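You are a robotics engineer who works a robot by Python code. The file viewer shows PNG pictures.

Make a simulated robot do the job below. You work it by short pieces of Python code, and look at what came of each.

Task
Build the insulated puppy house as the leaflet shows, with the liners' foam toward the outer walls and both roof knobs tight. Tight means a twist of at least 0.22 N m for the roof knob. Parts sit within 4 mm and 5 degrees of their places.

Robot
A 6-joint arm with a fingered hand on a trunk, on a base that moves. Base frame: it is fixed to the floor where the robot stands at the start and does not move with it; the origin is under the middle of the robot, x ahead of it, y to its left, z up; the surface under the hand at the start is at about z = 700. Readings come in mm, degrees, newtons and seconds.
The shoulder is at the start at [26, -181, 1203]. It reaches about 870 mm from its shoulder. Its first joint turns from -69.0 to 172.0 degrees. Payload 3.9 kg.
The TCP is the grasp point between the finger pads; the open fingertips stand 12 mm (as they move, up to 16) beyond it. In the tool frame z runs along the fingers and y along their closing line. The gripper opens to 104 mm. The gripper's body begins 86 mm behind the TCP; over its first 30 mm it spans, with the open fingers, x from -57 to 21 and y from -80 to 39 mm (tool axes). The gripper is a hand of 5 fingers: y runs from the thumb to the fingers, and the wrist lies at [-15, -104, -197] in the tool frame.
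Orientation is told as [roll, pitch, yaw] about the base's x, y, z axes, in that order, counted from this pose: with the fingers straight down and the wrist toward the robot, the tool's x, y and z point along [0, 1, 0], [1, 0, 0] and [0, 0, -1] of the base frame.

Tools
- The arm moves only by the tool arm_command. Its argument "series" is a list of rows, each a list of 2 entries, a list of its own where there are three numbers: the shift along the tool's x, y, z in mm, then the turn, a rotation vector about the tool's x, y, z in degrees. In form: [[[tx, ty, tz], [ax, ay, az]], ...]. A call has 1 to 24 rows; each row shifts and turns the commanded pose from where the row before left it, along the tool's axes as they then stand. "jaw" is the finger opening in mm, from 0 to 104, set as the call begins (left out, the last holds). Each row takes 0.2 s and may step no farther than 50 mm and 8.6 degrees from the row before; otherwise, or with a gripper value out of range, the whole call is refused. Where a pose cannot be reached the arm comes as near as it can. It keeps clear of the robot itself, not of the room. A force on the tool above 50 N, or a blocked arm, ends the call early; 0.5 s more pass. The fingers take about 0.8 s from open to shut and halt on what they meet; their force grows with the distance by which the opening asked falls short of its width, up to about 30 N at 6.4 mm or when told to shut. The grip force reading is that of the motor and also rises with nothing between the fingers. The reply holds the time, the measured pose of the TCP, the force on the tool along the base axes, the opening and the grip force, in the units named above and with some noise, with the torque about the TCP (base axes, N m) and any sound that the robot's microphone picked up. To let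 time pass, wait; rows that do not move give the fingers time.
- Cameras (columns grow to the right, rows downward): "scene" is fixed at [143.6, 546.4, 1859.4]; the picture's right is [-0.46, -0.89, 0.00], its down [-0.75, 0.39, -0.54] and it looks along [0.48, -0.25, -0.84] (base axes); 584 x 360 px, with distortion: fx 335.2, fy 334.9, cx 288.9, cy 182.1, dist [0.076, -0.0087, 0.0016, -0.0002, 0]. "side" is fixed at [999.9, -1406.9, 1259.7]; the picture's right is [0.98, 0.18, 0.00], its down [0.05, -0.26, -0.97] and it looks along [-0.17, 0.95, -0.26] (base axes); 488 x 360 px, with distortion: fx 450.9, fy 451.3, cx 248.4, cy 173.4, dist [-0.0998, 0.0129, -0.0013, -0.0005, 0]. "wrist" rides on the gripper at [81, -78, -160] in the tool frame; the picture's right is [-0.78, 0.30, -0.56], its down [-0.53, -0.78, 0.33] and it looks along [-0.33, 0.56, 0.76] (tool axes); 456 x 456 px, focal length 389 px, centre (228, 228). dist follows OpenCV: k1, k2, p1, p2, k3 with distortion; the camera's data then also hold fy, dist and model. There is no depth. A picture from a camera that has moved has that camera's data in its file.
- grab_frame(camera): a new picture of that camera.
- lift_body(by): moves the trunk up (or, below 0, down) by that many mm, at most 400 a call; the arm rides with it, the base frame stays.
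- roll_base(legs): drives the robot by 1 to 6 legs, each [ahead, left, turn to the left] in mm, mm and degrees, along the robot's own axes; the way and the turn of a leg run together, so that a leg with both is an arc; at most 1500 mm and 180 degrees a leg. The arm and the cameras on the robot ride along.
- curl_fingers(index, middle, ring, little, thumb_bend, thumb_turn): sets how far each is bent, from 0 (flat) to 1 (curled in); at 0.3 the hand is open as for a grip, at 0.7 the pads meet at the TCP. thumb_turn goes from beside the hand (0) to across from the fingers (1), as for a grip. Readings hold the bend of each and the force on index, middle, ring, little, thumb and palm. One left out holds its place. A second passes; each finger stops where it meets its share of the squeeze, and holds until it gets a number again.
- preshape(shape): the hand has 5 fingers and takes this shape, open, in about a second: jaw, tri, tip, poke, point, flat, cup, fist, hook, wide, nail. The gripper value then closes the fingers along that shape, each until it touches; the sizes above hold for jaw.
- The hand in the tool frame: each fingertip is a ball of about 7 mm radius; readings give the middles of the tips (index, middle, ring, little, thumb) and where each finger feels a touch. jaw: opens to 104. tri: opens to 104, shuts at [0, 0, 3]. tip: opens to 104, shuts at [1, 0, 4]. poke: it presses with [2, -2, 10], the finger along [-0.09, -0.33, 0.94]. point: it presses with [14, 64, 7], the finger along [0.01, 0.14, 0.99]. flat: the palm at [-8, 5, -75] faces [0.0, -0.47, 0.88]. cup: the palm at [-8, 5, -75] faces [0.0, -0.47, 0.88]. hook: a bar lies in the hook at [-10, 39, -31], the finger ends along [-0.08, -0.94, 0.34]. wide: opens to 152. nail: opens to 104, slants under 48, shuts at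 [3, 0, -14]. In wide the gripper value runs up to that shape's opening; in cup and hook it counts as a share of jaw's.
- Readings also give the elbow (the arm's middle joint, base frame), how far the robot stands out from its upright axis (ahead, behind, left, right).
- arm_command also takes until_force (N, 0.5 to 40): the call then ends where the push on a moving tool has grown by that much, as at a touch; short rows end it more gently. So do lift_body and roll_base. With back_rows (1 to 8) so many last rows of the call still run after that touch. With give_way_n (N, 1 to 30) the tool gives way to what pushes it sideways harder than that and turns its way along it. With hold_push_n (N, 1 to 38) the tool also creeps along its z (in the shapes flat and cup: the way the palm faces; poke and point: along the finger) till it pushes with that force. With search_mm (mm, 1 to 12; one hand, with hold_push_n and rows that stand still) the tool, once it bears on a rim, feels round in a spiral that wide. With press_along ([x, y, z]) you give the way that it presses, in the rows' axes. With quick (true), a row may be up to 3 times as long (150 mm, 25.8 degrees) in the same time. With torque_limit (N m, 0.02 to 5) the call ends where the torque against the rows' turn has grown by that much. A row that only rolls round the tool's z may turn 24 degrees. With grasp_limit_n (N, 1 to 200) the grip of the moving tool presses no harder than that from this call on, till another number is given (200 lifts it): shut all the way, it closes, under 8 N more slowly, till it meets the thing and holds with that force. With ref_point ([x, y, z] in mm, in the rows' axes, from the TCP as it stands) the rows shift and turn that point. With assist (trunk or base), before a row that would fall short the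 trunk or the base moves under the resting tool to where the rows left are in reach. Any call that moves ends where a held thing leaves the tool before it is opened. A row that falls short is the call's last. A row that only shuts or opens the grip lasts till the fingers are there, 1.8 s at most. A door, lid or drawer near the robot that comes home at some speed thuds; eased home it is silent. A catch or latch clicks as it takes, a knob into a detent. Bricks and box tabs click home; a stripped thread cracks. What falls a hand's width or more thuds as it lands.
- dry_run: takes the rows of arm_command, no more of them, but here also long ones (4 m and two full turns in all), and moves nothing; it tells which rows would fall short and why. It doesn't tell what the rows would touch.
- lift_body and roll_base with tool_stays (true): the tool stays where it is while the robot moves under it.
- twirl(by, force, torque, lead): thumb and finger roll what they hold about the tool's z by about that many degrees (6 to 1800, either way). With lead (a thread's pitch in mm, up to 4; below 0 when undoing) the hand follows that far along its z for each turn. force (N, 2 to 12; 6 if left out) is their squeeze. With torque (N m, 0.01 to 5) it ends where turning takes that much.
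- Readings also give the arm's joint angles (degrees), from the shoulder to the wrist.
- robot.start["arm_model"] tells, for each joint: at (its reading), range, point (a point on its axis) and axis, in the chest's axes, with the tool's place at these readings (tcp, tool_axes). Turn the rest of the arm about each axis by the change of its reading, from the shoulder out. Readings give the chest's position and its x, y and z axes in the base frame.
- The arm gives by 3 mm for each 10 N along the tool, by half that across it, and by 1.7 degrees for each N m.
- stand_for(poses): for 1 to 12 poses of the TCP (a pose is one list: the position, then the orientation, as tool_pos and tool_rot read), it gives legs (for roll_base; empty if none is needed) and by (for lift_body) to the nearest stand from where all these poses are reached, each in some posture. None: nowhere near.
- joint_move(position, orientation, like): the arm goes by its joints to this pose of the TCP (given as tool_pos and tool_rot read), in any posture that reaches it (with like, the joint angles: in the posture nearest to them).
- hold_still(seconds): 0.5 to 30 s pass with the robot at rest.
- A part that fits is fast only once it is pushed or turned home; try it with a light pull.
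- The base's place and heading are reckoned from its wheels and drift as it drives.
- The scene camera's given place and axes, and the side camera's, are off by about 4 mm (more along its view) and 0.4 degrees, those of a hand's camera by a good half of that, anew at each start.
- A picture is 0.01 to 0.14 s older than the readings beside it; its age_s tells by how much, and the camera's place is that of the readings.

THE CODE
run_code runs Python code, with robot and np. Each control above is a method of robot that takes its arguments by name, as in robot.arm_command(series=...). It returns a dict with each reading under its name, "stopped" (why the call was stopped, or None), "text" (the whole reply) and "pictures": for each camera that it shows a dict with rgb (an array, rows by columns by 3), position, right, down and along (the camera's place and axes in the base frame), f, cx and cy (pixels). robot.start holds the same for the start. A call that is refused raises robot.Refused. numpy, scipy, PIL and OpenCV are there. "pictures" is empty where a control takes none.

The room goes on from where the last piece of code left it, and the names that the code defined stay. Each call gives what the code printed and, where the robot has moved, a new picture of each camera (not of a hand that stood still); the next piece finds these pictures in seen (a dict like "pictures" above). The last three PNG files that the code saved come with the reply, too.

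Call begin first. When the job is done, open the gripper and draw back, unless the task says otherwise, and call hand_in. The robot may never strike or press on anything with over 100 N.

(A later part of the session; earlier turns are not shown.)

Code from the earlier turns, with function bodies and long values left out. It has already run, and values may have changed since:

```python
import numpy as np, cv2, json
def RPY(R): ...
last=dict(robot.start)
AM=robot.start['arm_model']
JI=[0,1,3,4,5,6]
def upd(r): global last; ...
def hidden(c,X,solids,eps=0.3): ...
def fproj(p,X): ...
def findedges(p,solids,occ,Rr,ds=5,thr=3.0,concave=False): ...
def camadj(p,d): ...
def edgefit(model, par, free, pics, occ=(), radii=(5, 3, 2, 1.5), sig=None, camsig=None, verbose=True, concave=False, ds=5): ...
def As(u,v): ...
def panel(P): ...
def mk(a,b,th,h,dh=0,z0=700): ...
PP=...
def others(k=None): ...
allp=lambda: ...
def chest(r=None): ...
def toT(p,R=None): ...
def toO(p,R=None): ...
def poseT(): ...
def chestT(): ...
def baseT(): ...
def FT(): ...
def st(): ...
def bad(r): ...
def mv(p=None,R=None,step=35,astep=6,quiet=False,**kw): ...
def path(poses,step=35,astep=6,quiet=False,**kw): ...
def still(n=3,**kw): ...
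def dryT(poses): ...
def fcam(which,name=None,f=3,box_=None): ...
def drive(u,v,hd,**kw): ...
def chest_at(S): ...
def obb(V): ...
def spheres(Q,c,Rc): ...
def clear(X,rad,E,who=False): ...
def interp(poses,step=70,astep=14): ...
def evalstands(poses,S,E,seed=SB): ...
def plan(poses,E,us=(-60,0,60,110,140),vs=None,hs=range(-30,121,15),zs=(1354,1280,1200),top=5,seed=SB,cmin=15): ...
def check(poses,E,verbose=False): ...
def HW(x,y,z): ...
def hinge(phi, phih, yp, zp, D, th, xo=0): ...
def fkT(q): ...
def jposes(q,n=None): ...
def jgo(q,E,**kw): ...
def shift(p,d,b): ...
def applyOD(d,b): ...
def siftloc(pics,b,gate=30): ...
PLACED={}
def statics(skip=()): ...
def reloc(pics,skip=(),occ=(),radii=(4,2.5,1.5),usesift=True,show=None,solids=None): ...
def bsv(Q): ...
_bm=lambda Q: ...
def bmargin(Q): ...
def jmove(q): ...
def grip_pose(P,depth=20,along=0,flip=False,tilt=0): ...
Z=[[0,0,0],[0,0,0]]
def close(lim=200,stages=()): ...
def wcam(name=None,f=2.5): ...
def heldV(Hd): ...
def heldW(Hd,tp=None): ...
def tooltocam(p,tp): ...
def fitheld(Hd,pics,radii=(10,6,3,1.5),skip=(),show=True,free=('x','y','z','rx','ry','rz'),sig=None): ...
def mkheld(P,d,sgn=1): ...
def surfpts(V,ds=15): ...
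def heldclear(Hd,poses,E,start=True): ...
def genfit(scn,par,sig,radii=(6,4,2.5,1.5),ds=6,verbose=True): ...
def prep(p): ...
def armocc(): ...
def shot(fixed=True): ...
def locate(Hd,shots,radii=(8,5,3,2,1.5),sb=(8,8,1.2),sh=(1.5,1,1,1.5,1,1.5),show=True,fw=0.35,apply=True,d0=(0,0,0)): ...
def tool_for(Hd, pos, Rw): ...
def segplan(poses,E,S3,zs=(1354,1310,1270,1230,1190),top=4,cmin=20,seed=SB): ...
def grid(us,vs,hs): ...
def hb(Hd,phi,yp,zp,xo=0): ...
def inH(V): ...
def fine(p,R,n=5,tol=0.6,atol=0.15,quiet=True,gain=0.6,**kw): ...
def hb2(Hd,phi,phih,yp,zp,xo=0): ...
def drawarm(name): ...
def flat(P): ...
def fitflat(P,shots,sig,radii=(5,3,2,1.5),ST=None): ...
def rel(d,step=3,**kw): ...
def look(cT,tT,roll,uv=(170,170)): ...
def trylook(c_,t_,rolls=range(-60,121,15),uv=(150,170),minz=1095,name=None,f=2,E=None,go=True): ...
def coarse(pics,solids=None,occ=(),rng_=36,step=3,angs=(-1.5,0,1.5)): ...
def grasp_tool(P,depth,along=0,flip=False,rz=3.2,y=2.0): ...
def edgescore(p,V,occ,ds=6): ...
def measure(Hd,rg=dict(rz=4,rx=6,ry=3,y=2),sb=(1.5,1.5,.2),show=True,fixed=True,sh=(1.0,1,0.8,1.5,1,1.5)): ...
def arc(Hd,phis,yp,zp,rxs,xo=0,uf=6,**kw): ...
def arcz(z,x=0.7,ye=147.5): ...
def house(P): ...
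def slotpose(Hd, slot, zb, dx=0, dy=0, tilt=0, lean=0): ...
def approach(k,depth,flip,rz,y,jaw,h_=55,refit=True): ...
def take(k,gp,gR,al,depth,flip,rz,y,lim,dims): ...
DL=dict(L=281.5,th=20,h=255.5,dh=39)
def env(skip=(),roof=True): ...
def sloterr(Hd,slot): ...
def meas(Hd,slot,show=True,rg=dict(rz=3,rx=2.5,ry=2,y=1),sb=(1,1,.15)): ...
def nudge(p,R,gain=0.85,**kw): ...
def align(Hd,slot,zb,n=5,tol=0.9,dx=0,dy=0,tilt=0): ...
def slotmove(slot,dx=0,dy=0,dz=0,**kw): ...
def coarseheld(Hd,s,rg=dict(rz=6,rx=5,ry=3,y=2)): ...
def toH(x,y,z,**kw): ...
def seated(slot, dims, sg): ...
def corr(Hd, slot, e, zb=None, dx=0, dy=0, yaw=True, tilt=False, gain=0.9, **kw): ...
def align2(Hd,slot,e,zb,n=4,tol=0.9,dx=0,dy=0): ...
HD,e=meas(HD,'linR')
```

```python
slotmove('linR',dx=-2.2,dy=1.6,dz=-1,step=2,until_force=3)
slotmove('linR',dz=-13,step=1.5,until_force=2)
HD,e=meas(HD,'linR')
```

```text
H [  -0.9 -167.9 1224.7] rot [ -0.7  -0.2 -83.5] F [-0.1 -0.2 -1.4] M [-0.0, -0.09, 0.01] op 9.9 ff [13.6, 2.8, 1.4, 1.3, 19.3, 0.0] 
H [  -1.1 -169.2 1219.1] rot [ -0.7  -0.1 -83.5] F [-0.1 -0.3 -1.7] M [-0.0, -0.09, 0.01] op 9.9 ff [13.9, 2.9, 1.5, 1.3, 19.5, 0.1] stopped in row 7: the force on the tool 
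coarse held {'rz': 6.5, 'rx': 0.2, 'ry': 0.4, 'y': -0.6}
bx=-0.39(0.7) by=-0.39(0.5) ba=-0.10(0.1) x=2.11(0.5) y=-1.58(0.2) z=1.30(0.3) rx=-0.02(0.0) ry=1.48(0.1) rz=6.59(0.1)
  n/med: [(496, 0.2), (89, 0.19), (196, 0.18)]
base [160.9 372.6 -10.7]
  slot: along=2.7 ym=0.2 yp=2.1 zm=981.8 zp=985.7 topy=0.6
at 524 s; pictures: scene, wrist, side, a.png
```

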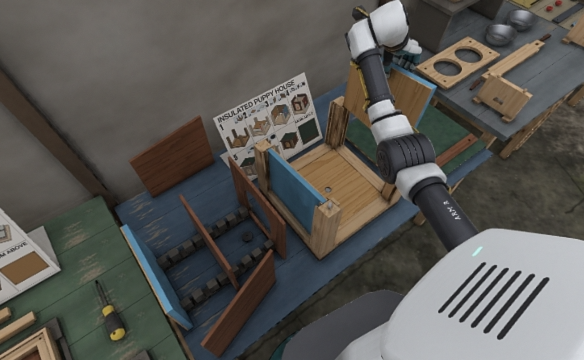

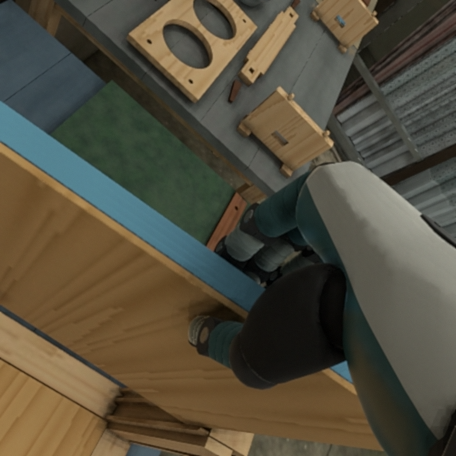

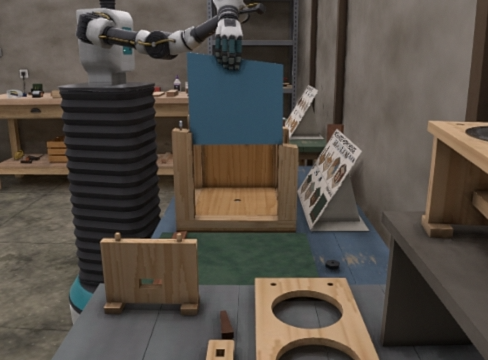

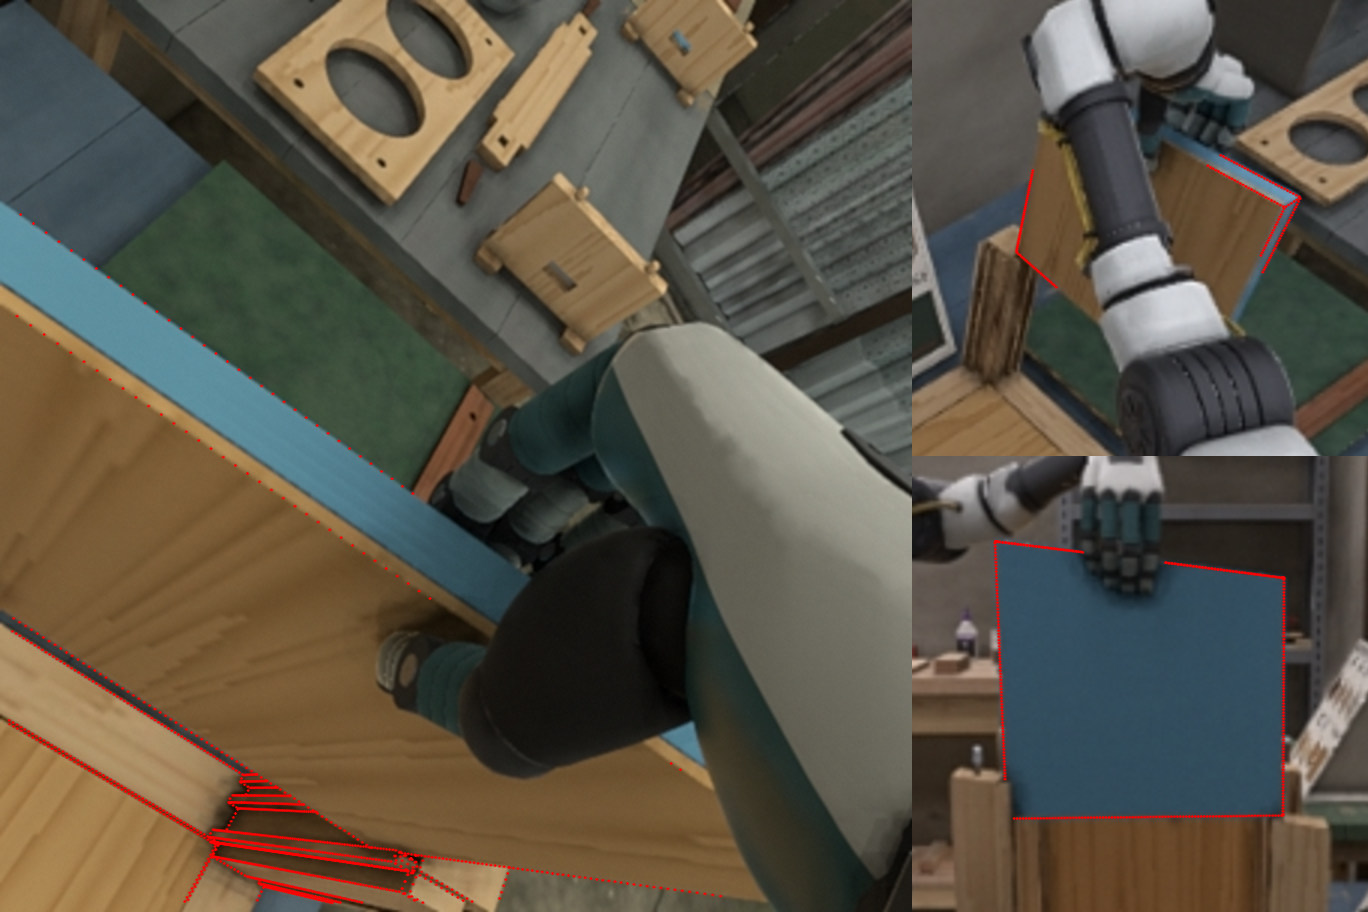

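```python
RG=dict(rz=1,rx=0.3,ry=2,y=0.5)
corr(HD,'linR',e,990,dx=1.0,dy=0,yaw=True,tilt=True,gain=1.0,until_force=4)
HD,e=meas(HD,'linR',rg=RG);st()
```

```text
coarse held {'rz': 6.3, 'rx': -0.3, 'ry': 0.8, 'y': -1.6}
bx=0.09(0.7) by=0.75(0.5) ba=0.02(0.1) x=2.45(0.5) y=-1.72(0.2) z=2.05(0.4) rx=-0.35(0.0) ry=0.98(0.1) rz=6.46(0.1)
  n/med: [(508, 0.21), (87, 0.13), (197, 0.27)]
base [160.9 373.4 -10.7]
  slot: along=-0.9 ym=-0.5 yp=0.7 zm=990.9 zp=988.9 topy=-1.9
T pos [ 696.5 -191.9 1226. ] rot [ -1.4   0.  -83.6] F [ 0.9 -0.6 -2.1] M [-0.01, -0.03, 0.01] open 9.9 grip 20.1 ff [13.8, 2.8, 1.6, 1.3, 19.4, 0.1] q [ 74  12   0  41 -29 -96  53] stop None
   | mean force: [0.3, 0.11, -1.81]
   | touch: [[6.0, 8.8, 4.7], [-10.4, 7.3, 4.8], [-27.0, 4.8, -0.5], [-43.0, 2.0, -13.1], [-1.3, -12.0, 2.1]]
at 525 s; pictures: scene, wrist, side, a.png
```

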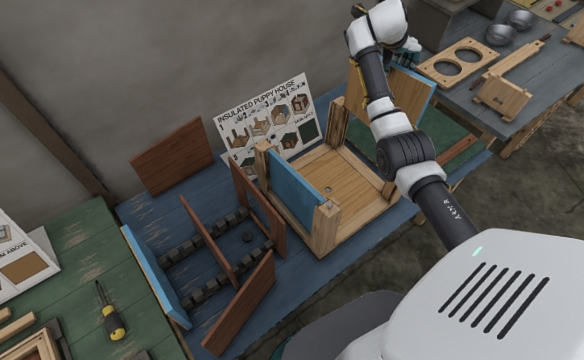

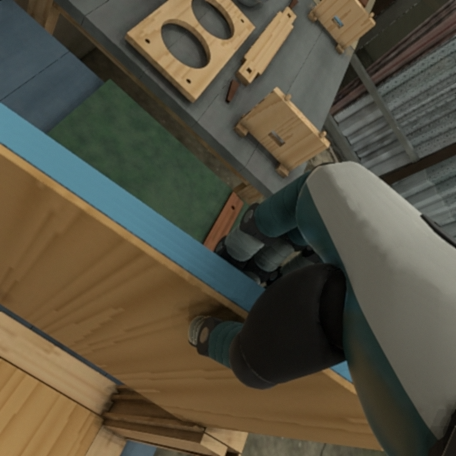

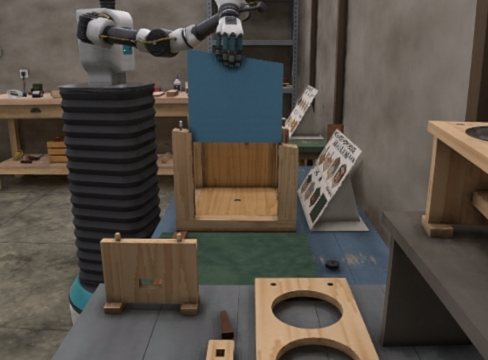

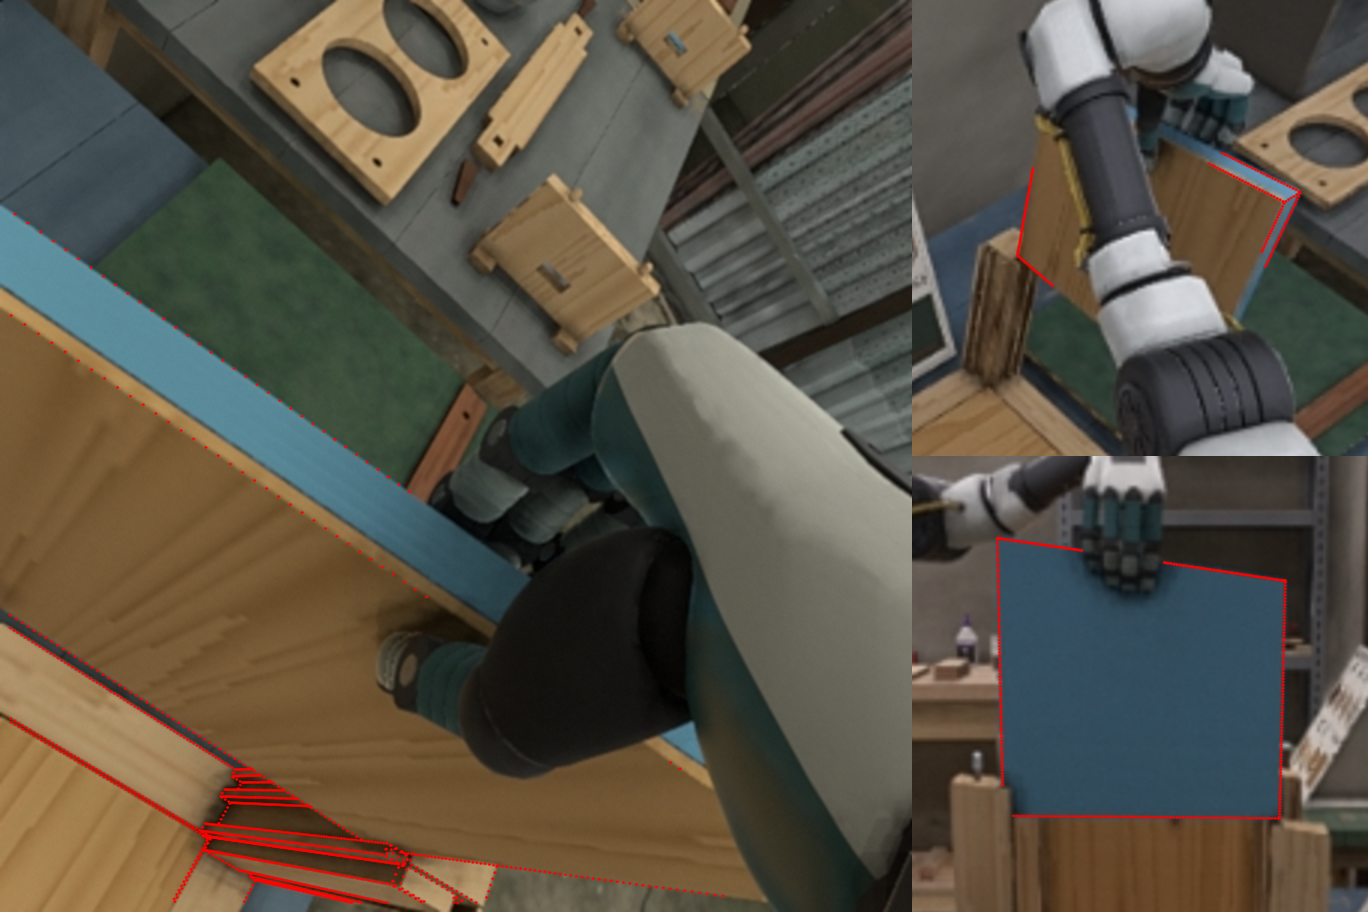

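```python
slotmove('linR',dx=-0.3,dy=-0.3,dz=-13,step=1.5,until_force=2.5)
HD,e=meas(HD,'linR',rg=RG)
```

```text
H [   0.5 -167.5 1214. ] rot [ -1.5   0.1 -83.6] F [-0.3  0.1 -2. ] M [0.01, -0.01, 0.07] op 9.9 ff [13.5, 2.7, 1.9, 1.4, 19.5, 0.0] 
coarse held {'rz': 8.3, 'rx': 0.1, 'ry': 1.0, 'y': -1.7}
bx=0.44(0.7) by=-0.60(0.5) ba=0.07(0.1) x=1.42(0.6) y=-0.26(0.2) z=1.12(0.4) rx=0.45(0.1) ry=0.44(0.2) rz=7.11(0.1)
  n/med: [(424, 0.25), (85, 0.32), (192, 0.57)]
base [161.4 372.8 -10.6]
  slot: along=-1.4 ym=-4.7 yp=-0.6 zm=981.6 zp=976.2 topy=-0.9
at 527 s; pictures: scene, wrist, side, a.png
```

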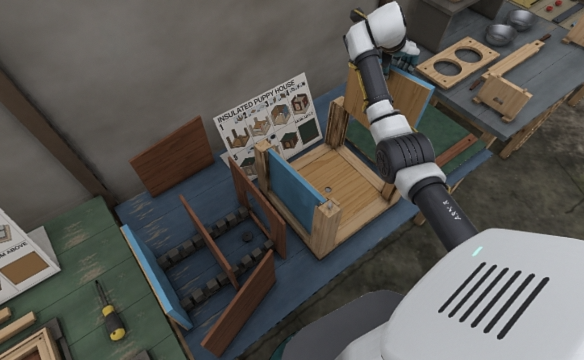

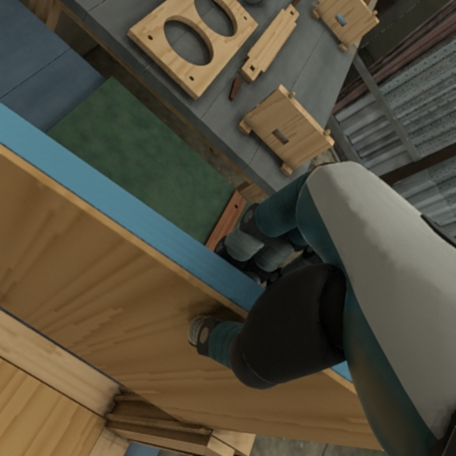

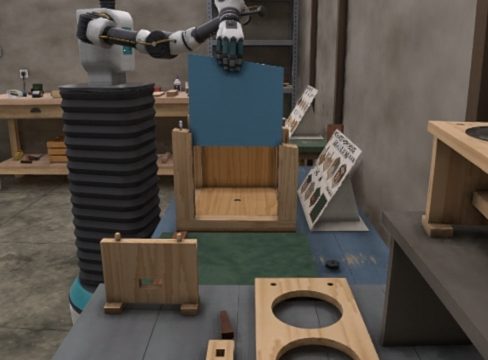

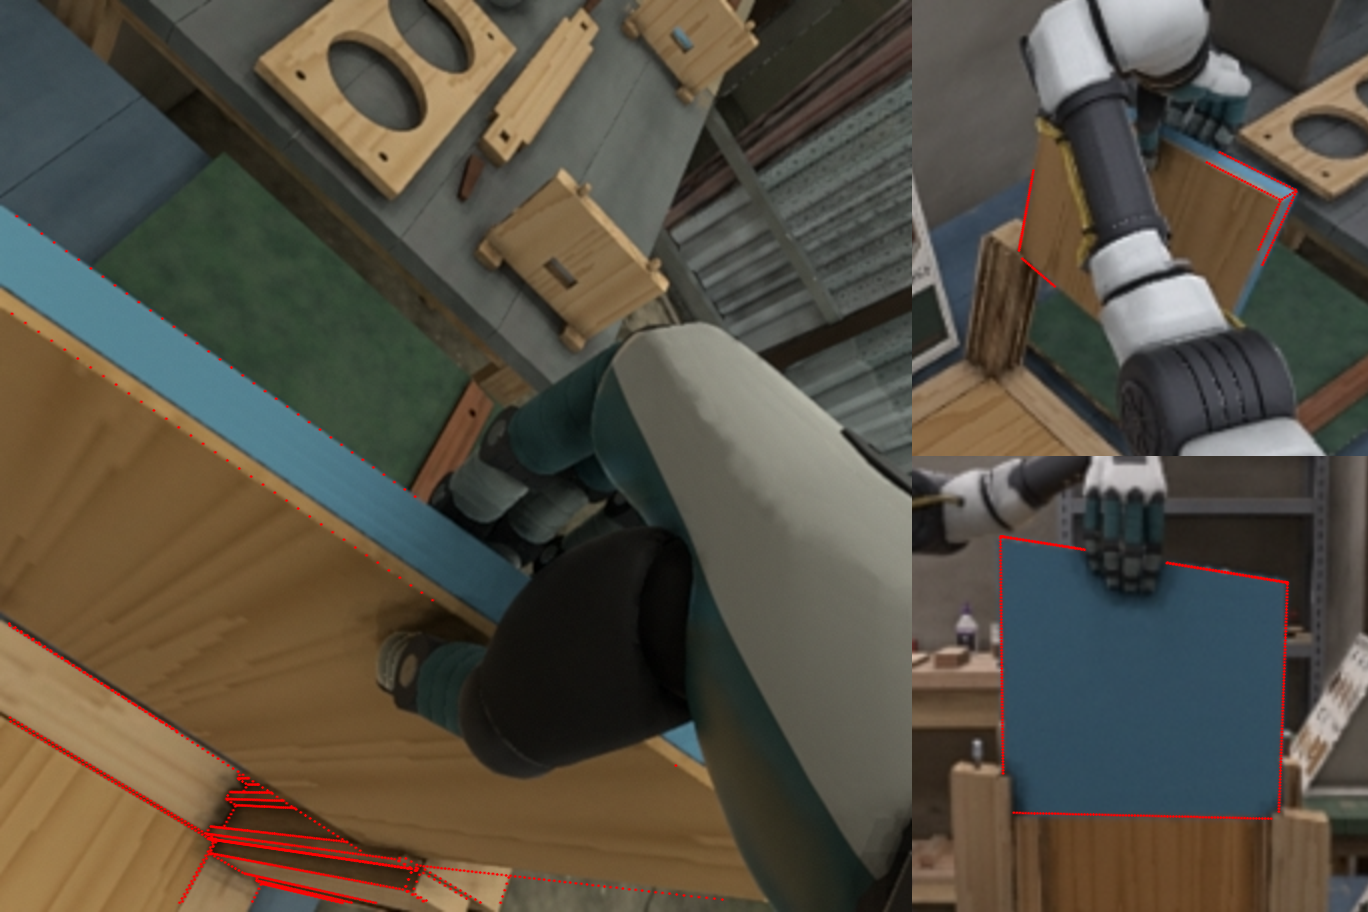

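```python
for z in (1190,1140,1090,1040,1000):
    F=toH(-1.0,-168.5,z,step=4,until_force=4)
    if last['stopped']: break
```

```text
H [  -2.8 -170.6 1188.6] rot [ -1.4   0.1 -83.5] F [ 0.5  0.2 -2.1] M [0.02, -0.03, 0.03] op 9.8 ff [12.3, 2.6, 2.5, 2.1, 19.7, 0.1] 
H [  -2.  -166.1 1140.2] rot [ -1.6   0.1 -83.3] F [ 0.8 -0.7 -1.5] M [0.03, -0.02, 0.09] op 9.9 ff [12.8, 2.9, 2.9, 2.2, 19.6, 0.1] 
H [  -1.  -171.  1089.9] rot [ -1.5   0.1 -83.4] F [-0.5  0.5 -1.7] M [0.04, 0.05, 0.0] op 9.7 ff [12.9, 2.0, 2.4, 1.8, 19.8, 0.1] 
H [  -1.8 -168.2 1041.5] rot [ -1.6   0.1 -83.4] F [ 0.7 -3.  -0.4] M [0.03, -0.01, 0.05] op 9.2 ff [13.3, 2.2, 3.2, 2.2, 18.5, 0.0] stopped in row 15: the force on the tool
at 540 s; pictures: scene, wrist, side
```

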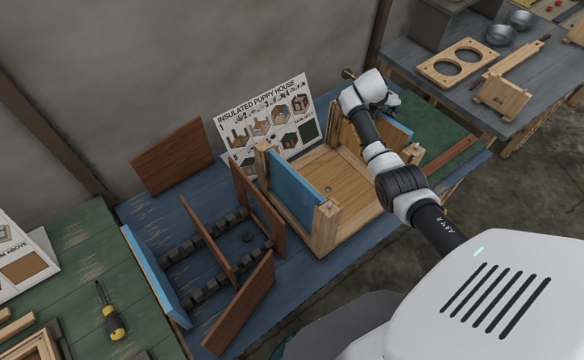

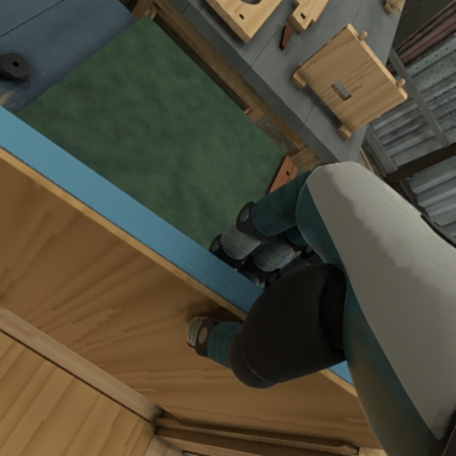

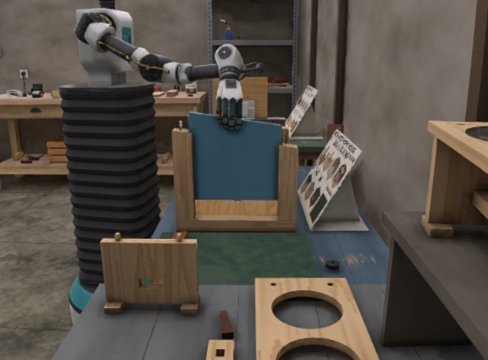

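```python
def slide(zend,W,seg=25,step=4,uf=5,nmax=14):
    # go down to TCP height zend, easing sideways by the force; W = weight of the held part
    F=np.zeros(3);F[:2]=FT()[0][:2]
    for i in range(nmax):
        z=poseT()[0][2]
        if z<zend+1.5: return True
        c=np.clip(F[:2]*0.45,-2,2)*(np.abs(F[:2])>0.7)
        F=rel([c[0],c[1],-min(seg,z-zend)],step=step,until_force=uf)
        if F[2]>-W+2.5 and np.linalg.norm(F[:2])<2.5: print('bearing');return False
    return False
rel([0.3,-1.5,0]);slide(992,2.1)
```

```text
H [  -0.6 -169.1 1040.6] rot [ -1.6   0.3 -83.4] F [ 0.1 -0.4 -2.1] M [0.02, 0.02, 0.0] op 9.5 ff [12.7, 1.9, 3.1, 1.8, 19.7, 0.0] 
H [  -2.5 -168.8 1017.1] rot [ -1.6   0.1 -83.3] F [ 0.3 -0.6 -1.9] M [0.01, 0.03, 0.08] op 9.6 ff [12.2, 2.3, 3.7, 1.4, 19.2, 0.0] 
H [  -0.9 -169.5  989.8] rot [ -1.6   0.1 -83.3] F [ 0.2  0.2 -1.7] M [0.02, -0.02, 0.05] op 9.6 ff [12.1, 2.2, 3.5, 1.5, 19.4, 0.1]
at 545 s; pictures: scene, wrist, side
```

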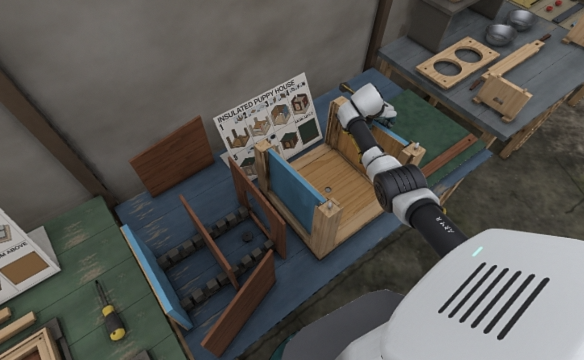

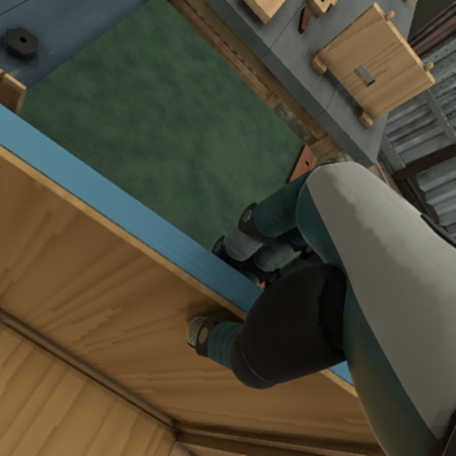

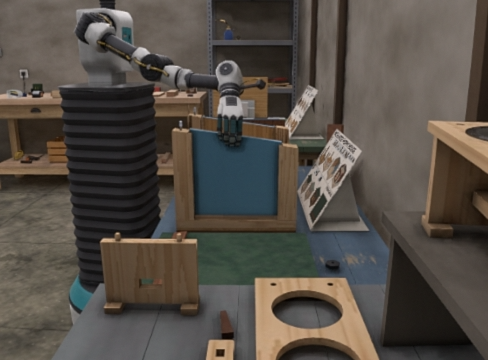

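```python
F=rel([0,0,-15],step=1.5,until_force=4)
print(heldW(HD)[:4,2])
if F[2]>-1:
    upd(robot.arm_command(series=[Z]*3,jaw=30));upd(robot.arm_command(series=[Z]*3,jaw=50))
    rel([0,0,60],step=10,until_force=4);PLACED['linA']=seated('linR',DL,1);HD=None
    rel([0,0,130],step=25);w=wcam();reloc([w],show='b.png',usesift=False)
```

```text
H [  -2.4 -169.5  982. ] rot [ -1.4   0.1 -83.4] F [-1.2 -0.  -0.2] M [0.03, -0.06, 0.01] op 9.5 ff [12.5, 1.8, 2.8, 1.8, 19.0, 0.1] stopped in row 9: the force on the tool 
[749.4 744.5 744.4 749.3]
H [  -1.6 -170.1 1041.4] rot [ -1.4   0.1 -83.4] F [0.1 0.2 0.1] M [-0.01, 0.05, -0.03] op 48.8 ff [0.0, 0.0, 0.0, 0.1, 0.0, 0.0] 
H [  -2.9 -169.7 1171.5] rot [ -1.4   0.1 -83.4] F [-0.  -0.1 -0. ] M [-0.04, -0.03, 0.01] op 49.0 ff [0.1, 0.0, 0.1, 0.0, 0.0, 0.0] 
x=-4.03(1.2) y=-2.28(1.1) a=0.26(0.1)
  n/med: [(171, 0.27)]
base [157.4 370.5 -10.4]
at 555 s; pictures: scene, wrist, side, b.png
```

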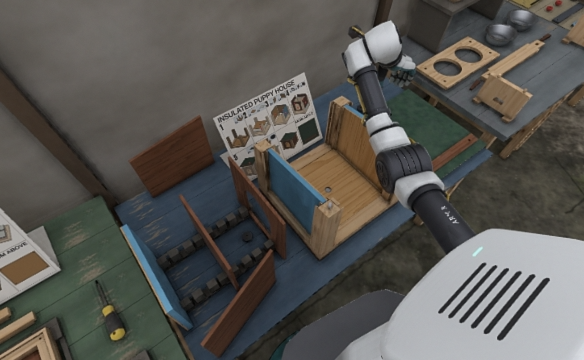

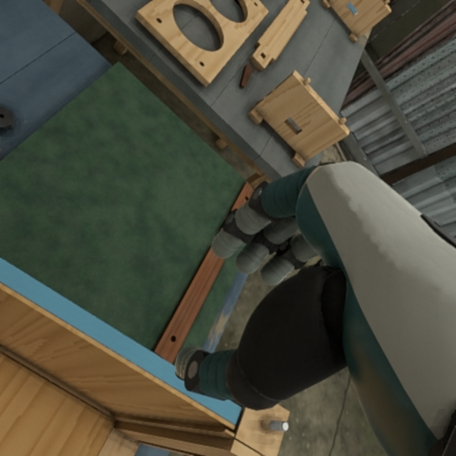

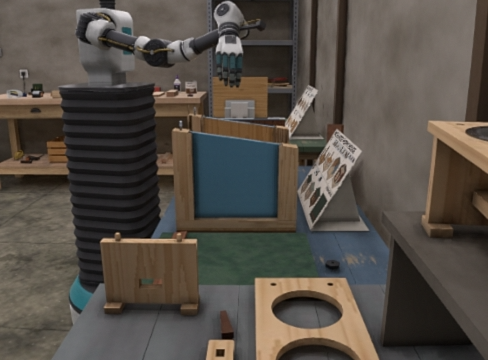

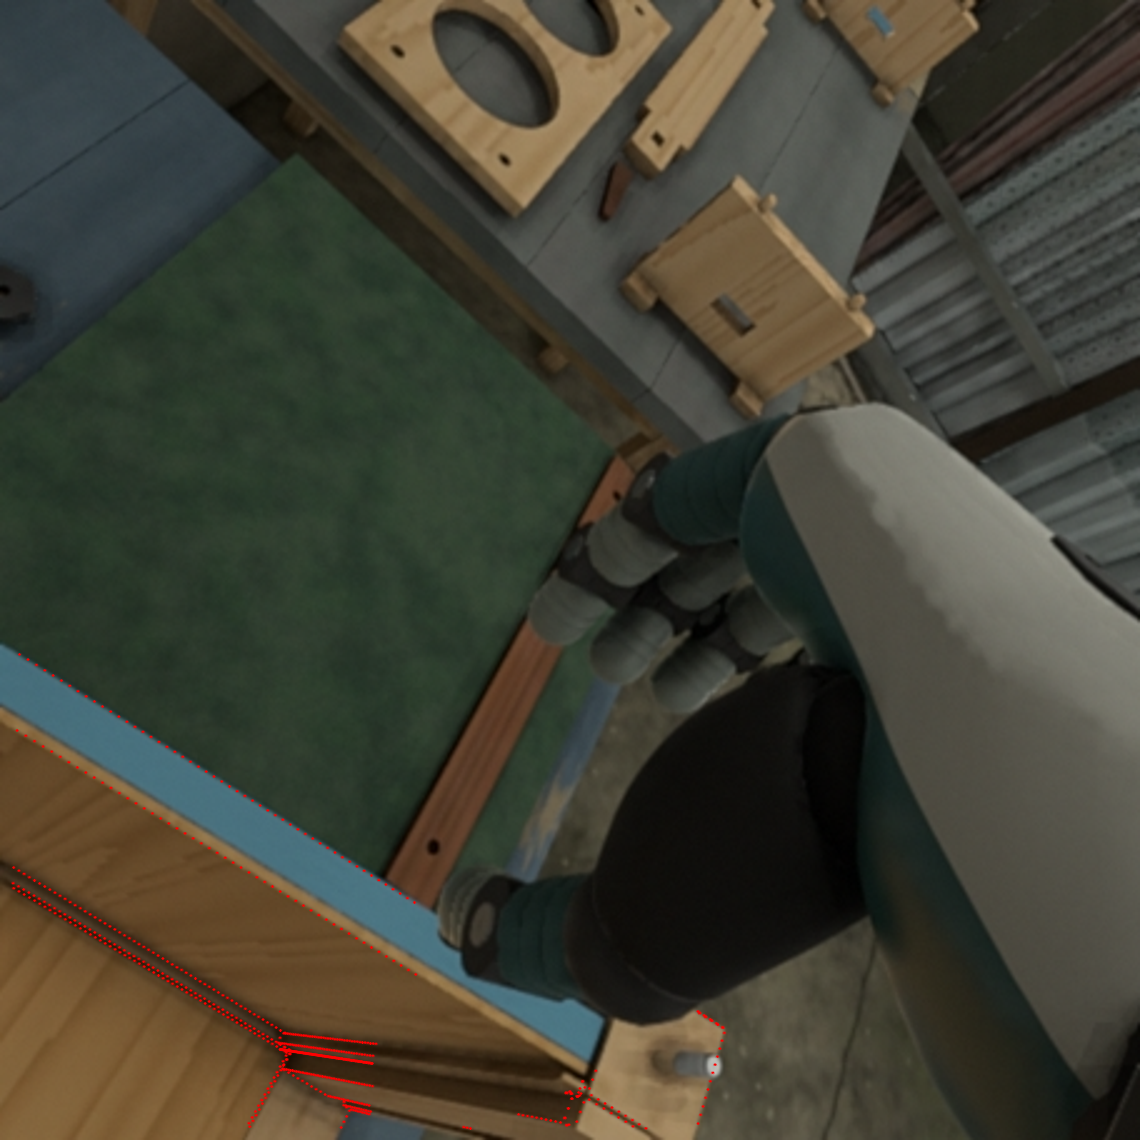

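```python
DB=dict(L=300.3,th=20,h=231.4,dh=0)
P=PP['backliner']
for fl in (False,True):
    gp,gR=grasp_tool(P,22,0,fl,6,0);print(fl,gp,RPY(gR))
fl=False;gp,gR=grasp_tool(P,22,0,fl,6,0)
if RPY(gR)[2]>0: fl=True;gp,gR=grasp_tool(P,22,0,fl,6,0)
E=env(['backliner'])
poses=[(gp,gR),(gp+[0,0,120],gR),(np.r_[gp[:2],1290],gR)]
print('pick',fl);S1=segplan(poses,E,grid((100,160),range(900,1401,50),range(-40,31,10)),zs=(1354,1290,1230),top=4)
Hn=mkheld(DB,22,1);Hn.update(rz=6.5)
pA,RA=slotpose(Hn,'linBk',1075);pB,_=slotpose(Hn,'linBk',745);print(pA,RPY(RA),pB)
pl=[(pA,RA),(pA-[0,0,110],RA),(pA-[0,0,220],RA),(pB,RA)]
print('place');S2=segplan(pl,env(),grid((40,100,160),range(-300,551,50),range(-30,61,10)),zs=(1354,1290,1230),top=5)
```

```text
False [731.3 638.8 922.2] [  0.    0.  -83.8]
True [731.3 638.8 922.2] [ 0.   0.  96.2]
pick False
Traceback (most recent call last):
  File "code47", line 6, in segplan
    mg,cl,_=evalstands(poses[i:i+2],np.c_[S3,np.full(N,z)],E,seed);MG[i,j]=mg;CL[i,j]=cl;out[i,j]=np.minimum(np.minimum(mg,25),(cl-cmin)*0.5+8)
            ~~~~~~~~~~^^^^^^^^^^^^^^^^^^^^^^^^^^^^^^^^^^^^^^^^^^^^
  File "code32", line 102, in evalstands
    m=np.minimum(bmargin(Qn),np.abs(Qn[:,5])-8);m=np.minimum(m,Qn[:,3]-20);m[e>3]=-99
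                 ~~~~~~~^^^^
  File "code37", line 3, in bmargin
    def bmargin(Q): return np.minimum(_bm(Q),-bsv(Q)-6)
                                      ~~~^^^
  File "code37", line 2, in <lambda>
    _bm=lambda Q:np.minimum(Q-RG[:,0],RG[:,1]-Q)[:,JI].min(1)
                              ~~^^^^^
KeyError: (slice(None, None, None), 0)
at 555 s; pictures: none, as the robot has not moved
```

```python
RGM=dict(rz=1,rx=0.3,ry=2,y=0.5)
RG=np.array(AM['range']);print(RG.tolist(),JI)
print('pick',fl);S1=segplan(poses,E,grid((100,160),range(900,1401,50),range(-40,31,10)),zs=(1354,1290,1230),top=4)
Hn=mkheld(DB,22,1);Hn.update(rz=6.5)
pA,RA=slotpose(Hn,'linBk',1075);pB,_=slotpose(Hn,'linBk',745);print(pA,RPY(RA),pB)
pl=[(pA,RA),(pA-[0,0,110],RA),(pA-[0,0,220],RA),(pB,RA)]
print('place');S2=segplan(pl,env(),grid((40,100,160),range(-300,551,50),range(-30,61,10)),zs=(1354,1290,1230),top=5)
```

```text
[[-66.0, 170.0], [-23.0, 147.0], [0.0, 0.0], [2.0, 144.0], [-164.0, 164.0], [-115.0, 115.0], [-172.0, 172.0]] [0, 1, 3, 4, 5, 6]
pick False
[ 160. 1250.   10.] score 18
    z 1354  -99/132    17/203 
    z 1290   20/133     5/203 
    z 1230   18/133   -99/203 
[ 160. 1200.    0.] score 17
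    z 1354  -99/133    16/203 
    z 1290   18/133     7/203 
    z 1230   17/133   -99/203 
[ 100. 1200.   20.] score 14
    z 1354  -99/146    13/203 
    z 1290   17/133    -3/203 
    z 1230   17/133   -99/203 
[ 100. 1150.   10.] score 12
    z 1354  -99/134    12/203 
    z 1290   13/133    -2/203 
    z 1230   16/133   -99/203 
[ 855.3  -23.1 1284.4] [0.  0.  6.7] [855.3 -23.1 954.4]
place
[100. 300.  20.] score 26
    z 1354   24/152    32/120    12/96  
    z 1290   12/122    25/84     31/60  
    z 1230  -99/212    21/52     28/37  
[ 40. 200.  40.] score 25
    z 1354   23/189    34/147    23/96  
    z 1290   18/148    26/126    36/96  
    z 1230  -99/272    20/98     32/70  
[100.   0.  20.] score 24
    z 1354   24/150    26/112    17/96  
    z 1290   21/124    24/76     26/51  
    z 1230    9/110    20/48     26/20  
[ 40. -50.  40.] score 24
    z 1354   23/152    30/111    10/96  
    z 1290   14/126    26/68     28/50  
    z 1230  -16/266    23/43     28/4   
[100. 350.  30.] score 24
    z 1354   22/159    30/138    20/96  
    z 1290   14/118    26/111    30/79  
    z 1230  -99/198    19/71     27/73
at 555 s; pictures: none, as the robot has not moved
```

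```python
p,R=poseT();mv(np.r_[p[:2],1260],gR)
print(last['elbow'] if 'elbow' in last else last.keys())
drive(150,1190,0)
w=wcam('b.png')
```

```text
T pos [ 694.8 -192.9 1260.1] rot [  0.1   0.  -83.8] F [-0.  -0.8  0.8] M [-0.02, -0.01, -0.01] open 49.0 grip 0.0 ff [0.0, 0.1, 0.0, 0.0, 0.1, 0.2] q [ 78  13   0  40 -30 -97  52] stop None
[424.8, 110.8, 1314.9]
T pos [ 769.1  703.7 1259.4] rot [  0.2   0.  -75.3] F [-0.2 -0.1  0.2] M [-0.01, 0.01, 0.02] open 49.0 grip 0.0 ff [0.1, 0.1, 0.0, 0.0, 0.0, 0.0] q [ 78  13   0  40 -30 -97  52] stop None
base [ 155.4 1183.4   -1.9]
at 562 s; pictures: scene, wrist, side, b.png
```

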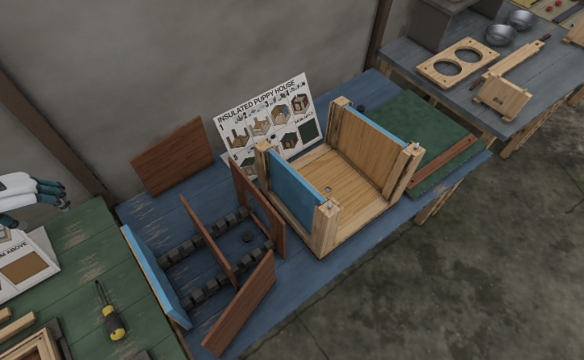

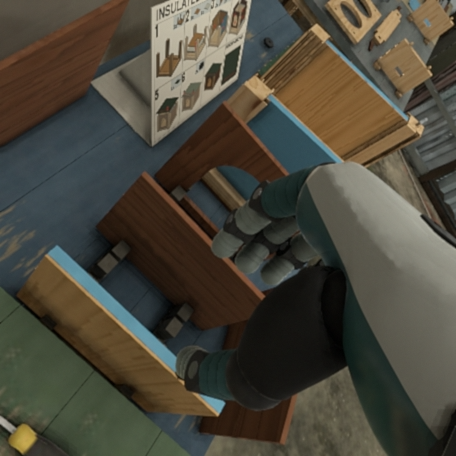

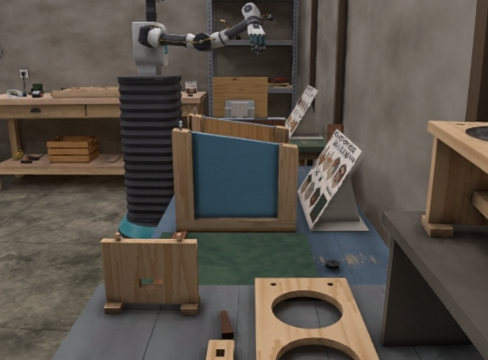

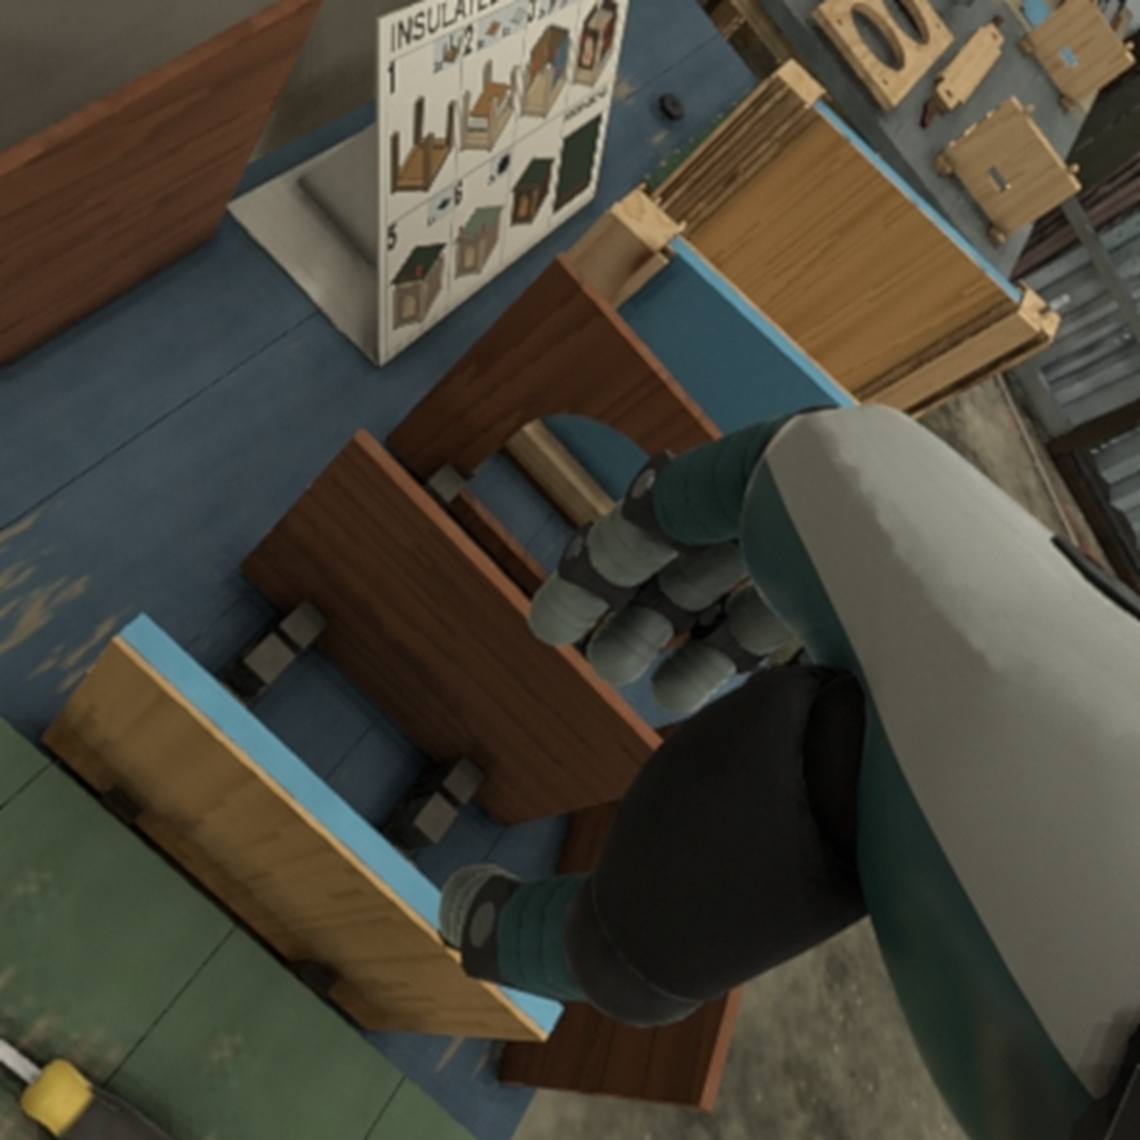

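```python
w=wcam();o=coarse([w],rng_=30,step=3);reloc(o,show='c.png',usesift=False)
upd(robot.lift_body(by=-75));print(chestT()[0])
g_=approach('backliner',22,False,6.5,0,56)
if g_: print(g_[0],RPY(g_[1]),g_[2]);st()
```

```text
coarse [(1123, [15.0, 6.0, 0.0]), (1107, [15.0, 9.0, 0.0])] median 424
x=-5.23(0.8) y=-2.44(1.0) a=0.31(0.1)
  n/med: [(1102, 0.2)]
base [ 165.2 1186.9   -1.5]
[ 146.9 1178.4 1271.6]
check: margin 17 err 0.0 clear 133 ('green', 14) qend [ 51.  20.   0.  41. -22. -79.  69.]
cx=728.53(0.8) cy=637.32(0.2) yaw=0.17(0.0) lean=0.15(0.0) z0=711.37(0.7)
  n/med: [(125, 0.18)]
[728.5 636.8 920.9] [  0.    0.  -83.3] -0.0
T pos [732.5 637.8 973.7] rot [ -0.1   0.  -83.3] F [-0.2 -0.3 -0.3] M [0.02, -0.02, -0.01] open 55.0 grip 0.1 ff [0.0, 0.1, 0.1, 0.1, 0.1, 0.0] q [ 54  20   0  47 -22 -86  66] stop None
   | mean force: [-0.01, -0.2, -0.59]
at 567 s; pictures: scene, wrist, side, c.png, b.png
```

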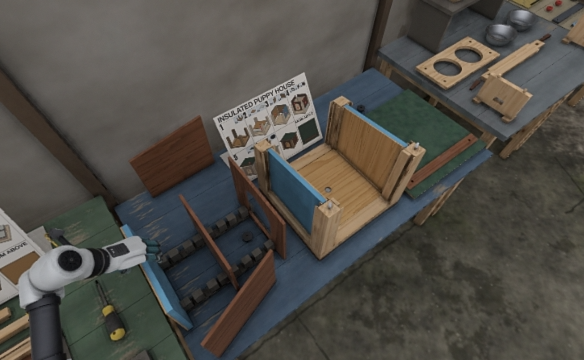

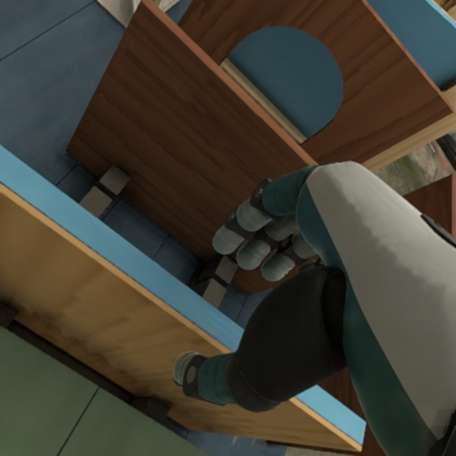

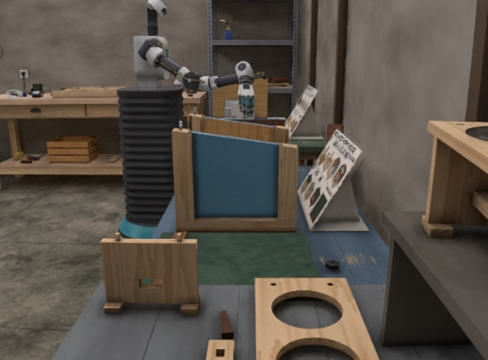

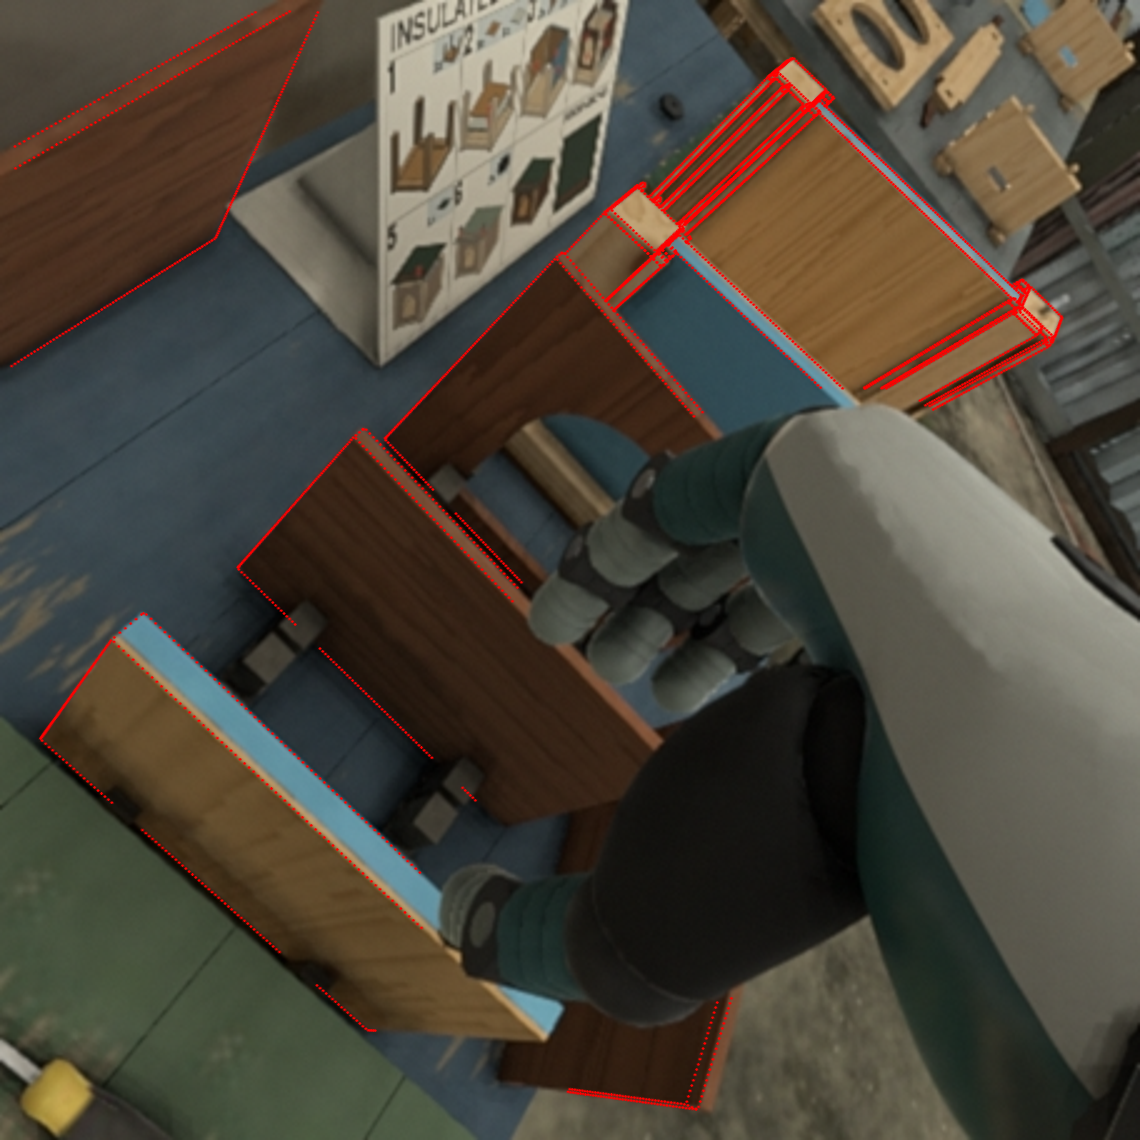

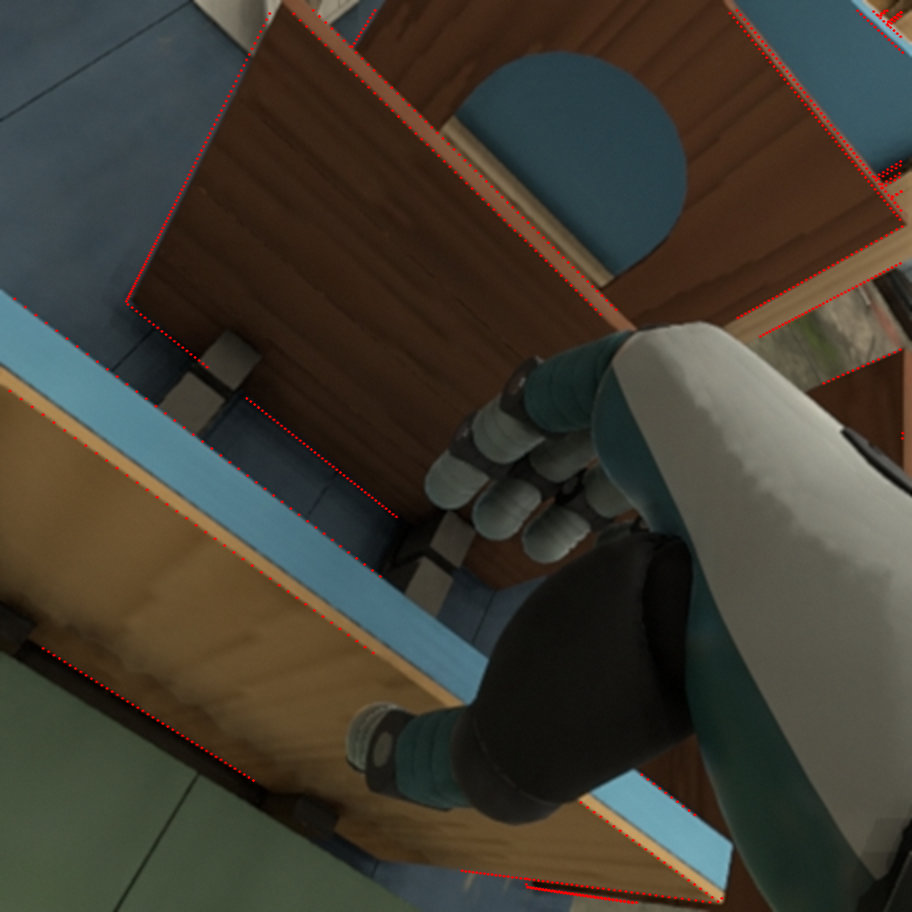

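```python
HD=take('backliner',*g_,22,False,6.5,0,20,DB)
F=rel([0,0,45],step=5,until_force=6)
HD=measure(HD)
```

```text
T pos [729.2 635.5 920.7] rot [ -0.1   0.  -83.3] F [ 0.3 -1.1  0. ] M [0.03, -0.0, 0.03] open 55.0 grip 0.0 ff [0.0, 0.0, 0.1, 0.1, 0.0, 0.0] q [ 51  20   0  42 -22 -79  69] stop None
   | mean force: [0.34, 0.13, -0.34]
T pos [729.2 635.5 920.6] rot [ -0.1   0.  -83.2] F [ 0.2 -0.1 -0.4] M [0.02, -0.02, 0.06] open 11.5 grip 20.2 ff [12.1, 3.8, 4.7, 0.2, 20.8, 0.0] q [ 51  20   0  42 -22 -79  69] stop None
   | mean force: [0.13, -0.05, 0.15]
   | touch: [[6.2, 8.9, 3.9], [-10.3, 7.5, 3.1], [-28.1, 5.4, 0.8], -, [-0.3, -11.7, 2.4]]
[[6.2, 13.0, 3.4], [-11.3, 11.6, 2.7], [-27.8, 9.8, 0.2], [-42.3, 8.8, -12.7], [-0.5, -16.3, 3.3]]
H [ 31.5 660.6 933.3] rot [ -0.1   0.  -83.2] F [-0.2 -0.2 -2. ] M [0.03, 0.01, 0.03] op 10.6 ff [11.4, 4.0, 4.4, 0.0, 19.9, 0.0] 
H [ 33.  660.1 978.7] rot [  0.    0.  -83.2] F [-0.   0.1 -1.4] M [0.03, -0.01, 0.0] op 10.6 ff [11.8, 3.6, 4.4, 0.0, 19.9, 0.0] 
coarse held {'rz': 7.1, 'rx': -0.1, 'ry': -0.7, 'y': -1.2}
bx=1.42(0.8) by=-0.67(0.6) ba=0.03(0.1) x=0.06(0.8) y=-2.05(0.2) z=0.29(0.4) rx=-0.35(0.0) ry=-0.29(0.1) rz=7.63(0.1)
  n/med: [(369, 0.19), (184, 0.51), (98, 0.64)]
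base [ 166.6 1186.3   -1.5]
[[-116.5  673.2  769.7]
 [ 183.8  667.6  768.2]
 [ 183.4  647.6  768.4]
 [-116.8  653.2  769.8]]
at 580 s; pictures: scene, wrist, side, a.png
```

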